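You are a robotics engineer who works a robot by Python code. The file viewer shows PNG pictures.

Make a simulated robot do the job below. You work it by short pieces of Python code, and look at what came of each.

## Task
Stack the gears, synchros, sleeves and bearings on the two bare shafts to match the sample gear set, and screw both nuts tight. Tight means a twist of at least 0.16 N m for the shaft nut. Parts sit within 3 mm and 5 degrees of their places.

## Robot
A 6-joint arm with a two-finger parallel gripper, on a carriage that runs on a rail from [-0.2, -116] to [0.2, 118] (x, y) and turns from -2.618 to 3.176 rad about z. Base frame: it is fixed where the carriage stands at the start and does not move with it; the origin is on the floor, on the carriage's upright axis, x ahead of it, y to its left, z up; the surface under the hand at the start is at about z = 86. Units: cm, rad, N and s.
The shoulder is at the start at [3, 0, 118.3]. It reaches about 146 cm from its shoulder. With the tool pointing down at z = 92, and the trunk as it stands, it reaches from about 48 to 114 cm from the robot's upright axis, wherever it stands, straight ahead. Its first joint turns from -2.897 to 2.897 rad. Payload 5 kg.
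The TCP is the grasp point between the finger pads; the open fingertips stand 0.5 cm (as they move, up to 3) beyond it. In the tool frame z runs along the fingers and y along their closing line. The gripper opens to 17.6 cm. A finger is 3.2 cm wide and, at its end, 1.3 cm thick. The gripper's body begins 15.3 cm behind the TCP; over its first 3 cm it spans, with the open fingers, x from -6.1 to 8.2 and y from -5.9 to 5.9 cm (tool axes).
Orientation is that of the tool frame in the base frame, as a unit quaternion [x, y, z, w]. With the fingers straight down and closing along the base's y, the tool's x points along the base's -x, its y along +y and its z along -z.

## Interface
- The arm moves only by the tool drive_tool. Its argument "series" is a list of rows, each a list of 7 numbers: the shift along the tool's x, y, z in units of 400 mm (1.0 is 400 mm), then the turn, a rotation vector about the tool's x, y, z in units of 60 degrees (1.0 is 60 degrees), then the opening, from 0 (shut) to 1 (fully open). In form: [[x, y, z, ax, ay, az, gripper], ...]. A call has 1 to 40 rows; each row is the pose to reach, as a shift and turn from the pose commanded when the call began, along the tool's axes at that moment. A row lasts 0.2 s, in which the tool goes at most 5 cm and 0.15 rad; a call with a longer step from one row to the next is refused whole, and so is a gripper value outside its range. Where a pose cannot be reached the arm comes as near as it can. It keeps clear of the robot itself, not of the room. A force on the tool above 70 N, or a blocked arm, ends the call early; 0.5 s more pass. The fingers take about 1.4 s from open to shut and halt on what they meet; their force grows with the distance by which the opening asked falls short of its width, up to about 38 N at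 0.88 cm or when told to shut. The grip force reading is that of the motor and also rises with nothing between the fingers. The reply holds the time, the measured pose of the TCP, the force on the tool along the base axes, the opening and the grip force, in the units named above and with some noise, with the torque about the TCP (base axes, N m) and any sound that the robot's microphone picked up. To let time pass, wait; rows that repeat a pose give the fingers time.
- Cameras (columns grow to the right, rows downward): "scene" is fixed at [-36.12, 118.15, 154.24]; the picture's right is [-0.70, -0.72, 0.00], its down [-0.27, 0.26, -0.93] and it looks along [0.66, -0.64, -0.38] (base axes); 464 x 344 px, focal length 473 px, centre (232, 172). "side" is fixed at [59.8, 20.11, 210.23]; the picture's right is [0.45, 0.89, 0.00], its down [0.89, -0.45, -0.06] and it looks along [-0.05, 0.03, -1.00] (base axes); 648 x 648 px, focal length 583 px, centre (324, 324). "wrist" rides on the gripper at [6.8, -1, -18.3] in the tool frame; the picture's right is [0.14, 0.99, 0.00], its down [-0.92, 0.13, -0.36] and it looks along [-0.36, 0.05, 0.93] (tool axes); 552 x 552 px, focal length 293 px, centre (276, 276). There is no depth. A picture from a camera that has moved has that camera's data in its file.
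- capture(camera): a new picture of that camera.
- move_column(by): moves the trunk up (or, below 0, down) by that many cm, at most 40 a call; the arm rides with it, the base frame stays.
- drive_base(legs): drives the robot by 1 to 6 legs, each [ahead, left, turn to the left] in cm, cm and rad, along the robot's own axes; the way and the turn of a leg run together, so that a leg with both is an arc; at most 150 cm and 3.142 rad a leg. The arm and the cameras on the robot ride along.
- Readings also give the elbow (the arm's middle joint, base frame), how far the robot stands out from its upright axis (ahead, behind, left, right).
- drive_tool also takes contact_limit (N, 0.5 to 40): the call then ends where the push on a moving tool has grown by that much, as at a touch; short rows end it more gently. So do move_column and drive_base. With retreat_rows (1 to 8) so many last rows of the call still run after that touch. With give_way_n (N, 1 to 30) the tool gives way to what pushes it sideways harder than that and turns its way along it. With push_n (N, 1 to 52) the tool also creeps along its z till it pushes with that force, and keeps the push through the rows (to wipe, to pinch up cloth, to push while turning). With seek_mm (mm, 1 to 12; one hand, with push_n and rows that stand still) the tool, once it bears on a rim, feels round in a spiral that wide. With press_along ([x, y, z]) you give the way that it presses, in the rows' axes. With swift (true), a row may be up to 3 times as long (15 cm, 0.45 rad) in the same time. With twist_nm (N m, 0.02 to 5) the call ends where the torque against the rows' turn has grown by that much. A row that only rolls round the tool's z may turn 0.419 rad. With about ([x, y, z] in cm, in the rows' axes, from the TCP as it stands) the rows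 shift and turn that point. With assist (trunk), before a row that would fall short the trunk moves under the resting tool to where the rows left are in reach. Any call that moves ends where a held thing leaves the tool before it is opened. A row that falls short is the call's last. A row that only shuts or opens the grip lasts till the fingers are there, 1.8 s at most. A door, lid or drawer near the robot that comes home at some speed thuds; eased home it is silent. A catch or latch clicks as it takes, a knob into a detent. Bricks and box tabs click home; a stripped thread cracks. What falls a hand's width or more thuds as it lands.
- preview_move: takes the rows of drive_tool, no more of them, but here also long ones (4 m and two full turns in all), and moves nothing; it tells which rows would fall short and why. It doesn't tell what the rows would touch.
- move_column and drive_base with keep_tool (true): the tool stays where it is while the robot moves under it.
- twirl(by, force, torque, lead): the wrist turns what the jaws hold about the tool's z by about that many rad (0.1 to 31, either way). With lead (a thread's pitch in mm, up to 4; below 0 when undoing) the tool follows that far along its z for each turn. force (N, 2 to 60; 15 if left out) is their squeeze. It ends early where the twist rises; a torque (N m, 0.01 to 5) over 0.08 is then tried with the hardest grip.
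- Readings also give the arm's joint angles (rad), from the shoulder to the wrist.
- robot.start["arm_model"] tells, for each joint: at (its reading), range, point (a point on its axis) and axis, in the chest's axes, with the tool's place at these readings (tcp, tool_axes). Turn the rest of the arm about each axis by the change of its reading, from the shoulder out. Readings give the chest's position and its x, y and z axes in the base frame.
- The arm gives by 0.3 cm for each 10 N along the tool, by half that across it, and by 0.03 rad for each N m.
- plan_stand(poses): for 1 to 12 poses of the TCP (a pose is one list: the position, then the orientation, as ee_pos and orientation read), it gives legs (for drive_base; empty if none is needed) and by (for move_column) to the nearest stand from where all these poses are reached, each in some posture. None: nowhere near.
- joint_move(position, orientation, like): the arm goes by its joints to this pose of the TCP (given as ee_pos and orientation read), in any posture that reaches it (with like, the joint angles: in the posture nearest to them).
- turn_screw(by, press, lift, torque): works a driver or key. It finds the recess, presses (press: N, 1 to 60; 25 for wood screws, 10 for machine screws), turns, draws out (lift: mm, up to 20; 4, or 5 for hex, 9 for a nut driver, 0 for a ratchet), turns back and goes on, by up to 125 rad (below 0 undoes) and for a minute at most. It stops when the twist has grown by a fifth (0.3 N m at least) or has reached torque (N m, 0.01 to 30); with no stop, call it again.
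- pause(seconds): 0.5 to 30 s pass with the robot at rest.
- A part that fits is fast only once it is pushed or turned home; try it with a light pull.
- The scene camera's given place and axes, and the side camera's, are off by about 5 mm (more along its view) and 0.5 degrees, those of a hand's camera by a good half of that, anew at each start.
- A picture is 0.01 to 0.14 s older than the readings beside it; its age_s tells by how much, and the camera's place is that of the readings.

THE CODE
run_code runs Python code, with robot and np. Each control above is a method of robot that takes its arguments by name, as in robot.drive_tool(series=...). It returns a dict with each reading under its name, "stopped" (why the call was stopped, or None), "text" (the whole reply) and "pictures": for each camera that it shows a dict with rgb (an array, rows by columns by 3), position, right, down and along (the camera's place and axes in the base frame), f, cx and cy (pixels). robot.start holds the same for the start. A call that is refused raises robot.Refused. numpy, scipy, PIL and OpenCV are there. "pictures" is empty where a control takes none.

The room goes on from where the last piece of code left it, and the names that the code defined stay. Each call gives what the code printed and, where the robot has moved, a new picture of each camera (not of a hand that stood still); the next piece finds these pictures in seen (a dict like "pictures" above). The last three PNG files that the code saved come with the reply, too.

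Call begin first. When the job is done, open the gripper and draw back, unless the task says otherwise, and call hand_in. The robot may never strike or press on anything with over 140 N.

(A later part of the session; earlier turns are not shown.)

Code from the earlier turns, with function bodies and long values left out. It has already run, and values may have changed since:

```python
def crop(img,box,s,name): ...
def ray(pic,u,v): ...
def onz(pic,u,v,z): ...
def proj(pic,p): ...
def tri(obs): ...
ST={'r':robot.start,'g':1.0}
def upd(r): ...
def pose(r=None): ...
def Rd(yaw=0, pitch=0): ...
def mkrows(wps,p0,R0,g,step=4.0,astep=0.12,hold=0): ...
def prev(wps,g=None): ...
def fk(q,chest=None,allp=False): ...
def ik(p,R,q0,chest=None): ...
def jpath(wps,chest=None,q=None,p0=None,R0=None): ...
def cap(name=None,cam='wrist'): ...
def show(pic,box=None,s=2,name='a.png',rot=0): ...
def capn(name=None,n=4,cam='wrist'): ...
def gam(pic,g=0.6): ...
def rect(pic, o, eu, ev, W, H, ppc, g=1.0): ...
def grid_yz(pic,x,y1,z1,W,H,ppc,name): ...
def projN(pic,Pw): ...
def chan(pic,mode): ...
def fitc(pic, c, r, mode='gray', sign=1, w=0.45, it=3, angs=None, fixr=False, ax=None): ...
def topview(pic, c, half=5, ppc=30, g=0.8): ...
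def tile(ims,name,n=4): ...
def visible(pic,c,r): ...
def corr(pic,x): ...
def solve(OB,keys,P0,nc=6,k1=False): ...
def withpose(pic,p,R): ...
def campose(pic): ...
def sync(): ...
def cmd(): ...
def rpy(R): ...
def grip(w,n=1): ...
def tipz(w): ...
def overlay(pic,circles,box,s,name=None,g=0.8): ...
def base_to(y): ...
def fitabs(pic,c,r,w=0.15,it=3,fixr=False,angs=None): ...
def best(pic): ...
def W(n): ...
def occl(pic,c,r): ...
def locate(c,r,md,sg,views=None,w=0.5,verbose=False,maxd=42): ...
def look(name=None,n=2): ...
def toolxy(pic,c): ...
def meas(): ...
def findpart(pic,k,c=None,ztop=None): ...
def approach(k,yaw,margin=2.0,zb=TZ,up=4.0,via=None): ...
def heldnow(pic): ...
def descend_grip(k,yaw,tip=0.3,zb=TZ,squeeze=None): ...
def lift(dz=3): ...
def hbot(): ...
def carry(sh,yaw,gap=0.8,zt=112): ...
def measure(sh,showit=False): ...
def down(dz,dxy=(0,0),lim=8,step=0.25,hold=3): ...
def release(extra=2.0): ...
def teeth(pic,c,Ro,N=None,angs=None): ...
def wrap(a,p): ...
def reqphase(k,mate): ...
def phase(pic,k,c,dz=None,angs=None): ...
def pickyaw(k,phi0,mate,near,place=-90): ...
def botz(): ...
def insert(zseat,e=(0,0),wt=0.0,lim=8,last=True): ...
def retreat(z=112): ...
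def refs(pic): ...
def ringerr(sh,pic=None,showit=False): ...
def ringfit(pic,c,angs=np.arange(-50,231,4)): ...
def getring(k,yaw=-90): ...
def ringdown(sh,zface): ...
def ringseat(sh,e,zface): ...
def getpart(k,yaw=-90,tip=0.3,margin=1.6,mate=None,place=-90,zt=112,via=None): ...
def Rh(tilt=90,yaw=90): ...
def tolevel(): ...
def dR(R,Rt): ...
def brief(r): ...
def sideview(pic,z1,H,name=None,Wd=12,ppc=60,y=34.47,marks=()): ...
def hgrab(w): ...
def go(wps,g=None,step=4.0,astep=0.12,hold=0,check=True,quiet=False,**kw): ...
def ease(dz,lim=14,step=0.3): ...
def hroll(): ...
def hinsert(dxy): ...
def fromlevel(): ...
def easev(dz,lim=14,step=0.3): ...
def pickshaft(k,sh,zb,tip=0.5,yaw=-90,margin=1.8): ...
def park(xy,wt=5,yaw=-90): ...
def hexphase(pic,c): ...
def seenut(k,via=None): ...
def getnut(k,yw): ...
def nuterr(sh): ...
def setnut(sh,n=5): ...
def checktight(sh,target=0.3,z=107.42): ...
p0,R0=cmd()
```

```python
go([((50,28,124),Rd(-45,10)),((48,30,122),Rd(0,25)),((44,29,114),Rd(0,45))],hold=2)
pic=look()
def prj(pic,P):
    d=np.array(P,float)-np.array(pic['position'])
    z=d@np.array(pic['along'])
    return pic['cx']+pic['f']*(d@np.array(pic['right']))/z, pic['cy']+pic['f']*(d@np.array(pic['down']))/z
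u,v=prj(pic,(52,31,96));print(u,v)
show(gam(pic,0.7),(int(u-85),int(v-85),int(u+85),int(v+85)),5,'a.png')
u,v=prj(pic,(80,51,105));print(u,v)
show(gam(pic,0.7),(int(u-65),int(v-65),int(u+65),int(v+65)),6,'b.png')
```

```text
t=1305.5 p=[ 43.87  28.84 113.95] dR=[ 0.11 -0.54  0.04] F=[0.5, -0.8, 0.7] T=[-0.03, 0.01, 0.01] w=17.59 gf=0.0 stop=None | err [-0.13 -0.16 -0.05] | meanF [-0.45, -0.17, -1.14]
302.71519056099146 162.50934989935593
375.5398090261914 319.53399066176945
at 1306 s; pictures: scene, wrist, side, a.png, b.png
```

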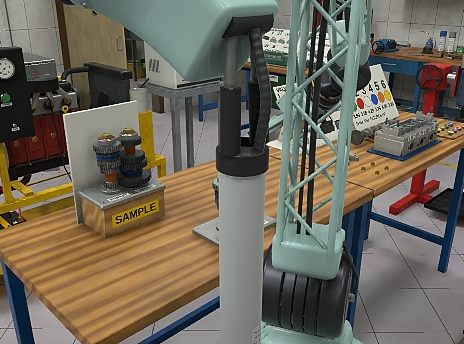

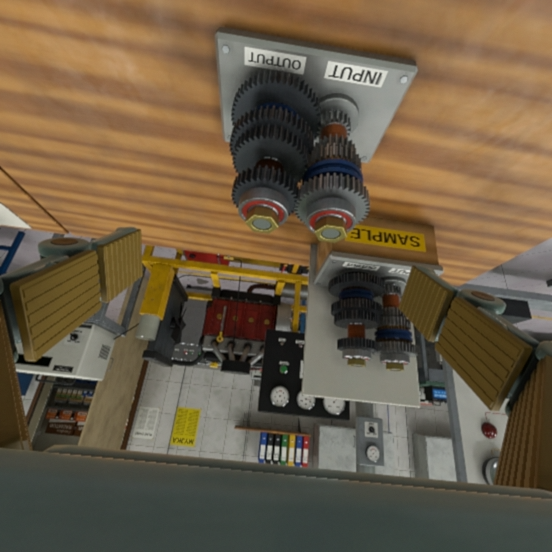

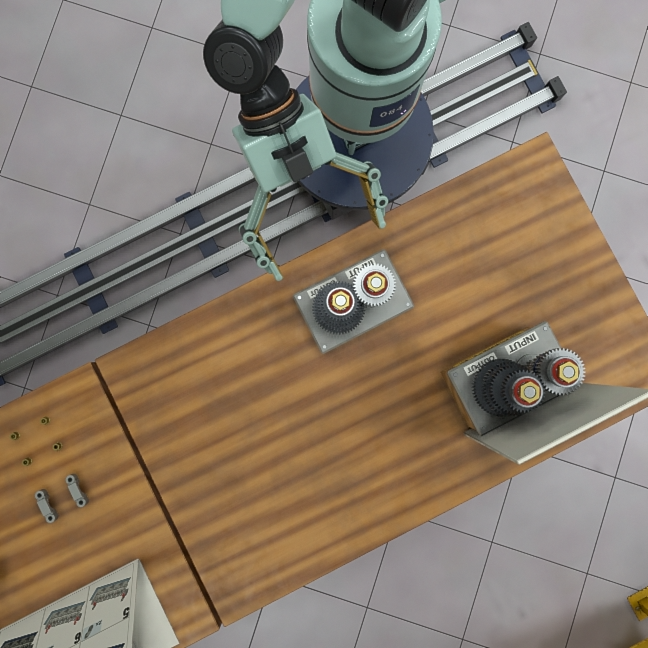

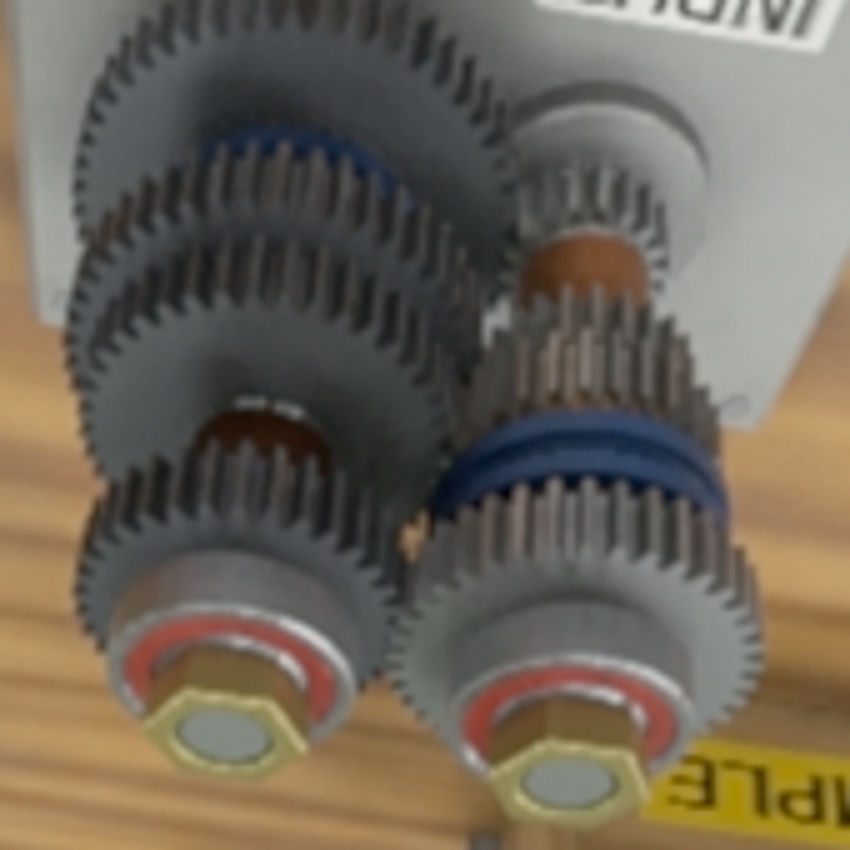

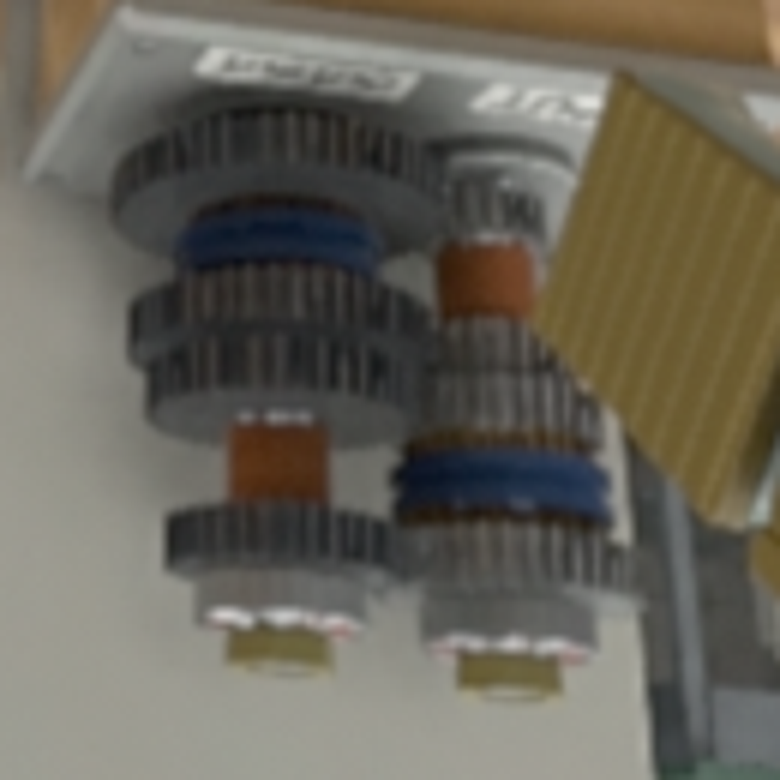

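```python
go([((46,29,122),Rd(0,25)),((50,28,128),Rd(0,0))],hold=1)
r=upd(robot.drive_base(legs=[[0,-45,0]]));sync()
print(r['stopped']);print(ST['r']['text'])
pic=cap(None,'scene')
u,v=prj(pic,(52,31,96));print(u,v)
show(gam(pic,0.75),(int(u-50),int(v-50),int(u+50),int(v+50)),8,'a.png')
u,v=prj(pic,(80,51,105));print(u,v)
show(gam(pic,0.75),(int(u-50),int(v-50),int(u+50),int(v+50)),8,'b.png')
```

```text
t=1307.8 p=[ 49.8   27.86 128.07] dR=[-0.11 -0.23  0.11] F=[1.4, 0.3, -0.5] T=[0.01, 0.03, -0.01] w=17.59 gf=0.1 stop=None | err [-0.2  -0.14  0.07] | meanF None
None
clock: 1310.7
ee_pos: [49.89, -15.72, 128.22]
orientation: [-0.004, 1.0, 0.001, -0.001]
wrist_force: [-0.4, 0.4, 0.2]
torque: [0.01, 0.03, 0.03]
gripper_width: 17.57
grip_force: 0.0
joint angles: [0.649, 0.115, 0.0, 1.742, 0.0, 1.288, -0.644]
elbow: [12.71, 11.9, 170.46]
trunk travel left (down, up): [-3.1, 31.9]
robot x, y, heading: [0.03, 18.53, 0.017]
stands out: [55.8, 24.7, 122.3, 158.0]
chest position: [0.05, 18.98, 106.33]
chest axes: [[0.9999, 0.0115, 0.0], [-0.0115, 0.9999, 0.0001], [0.0, -0.0001, 1.0]]
236.20178162313906 195.76971524094188
121.08226861048621 159.1122303340354
at 1311 s; pictures: scene, wrist, side, a.png, b.png
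```

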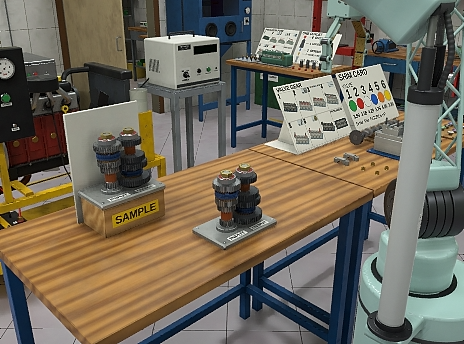

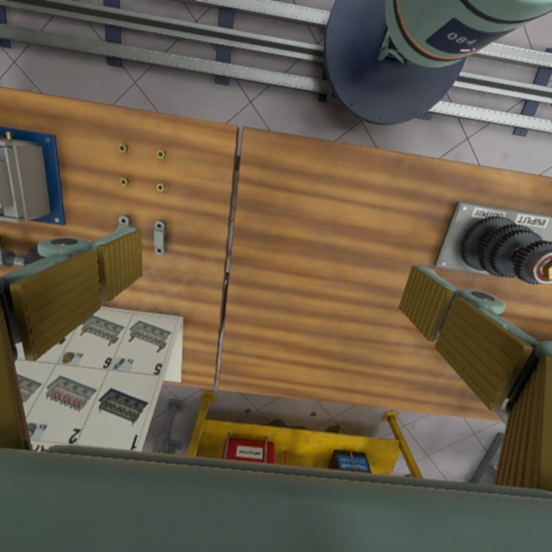

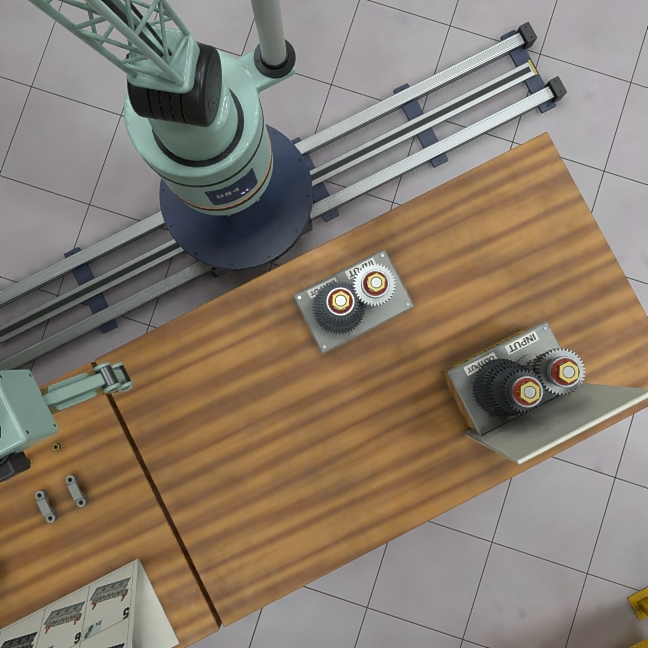

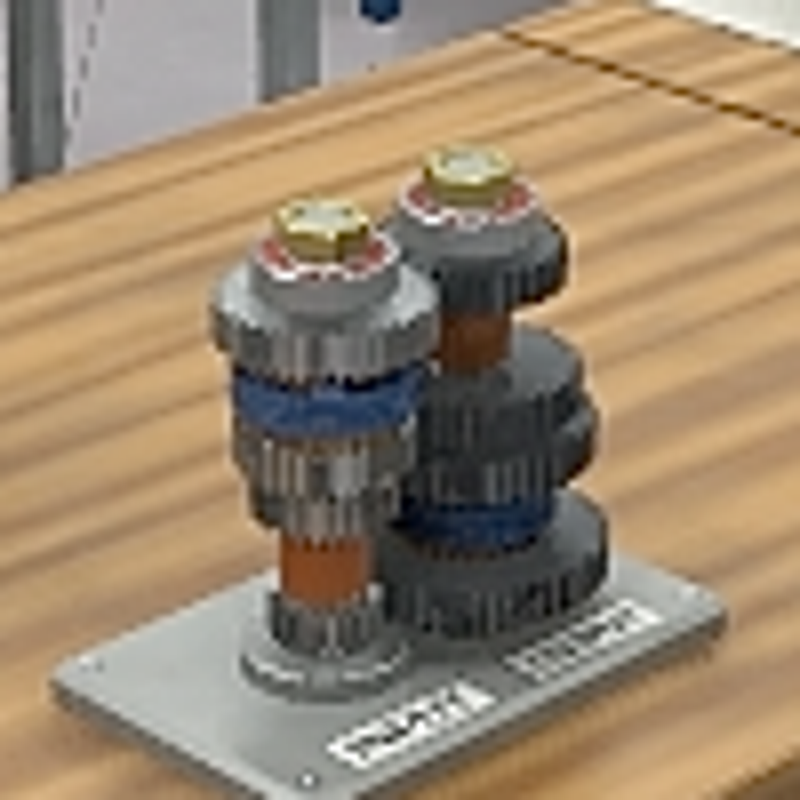

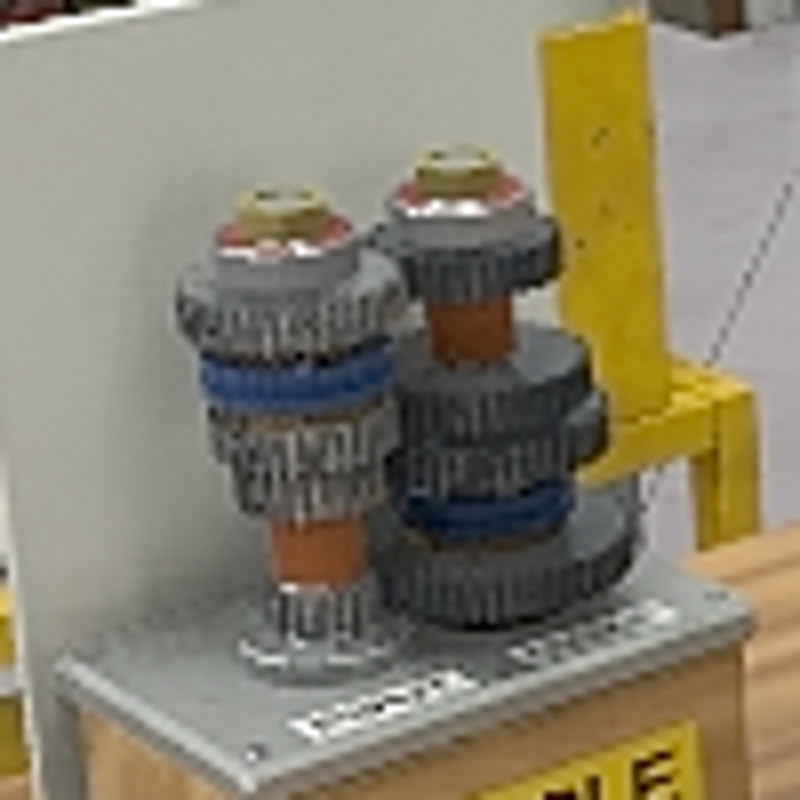

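Request:
hand_in()

```text
Handed in.
```

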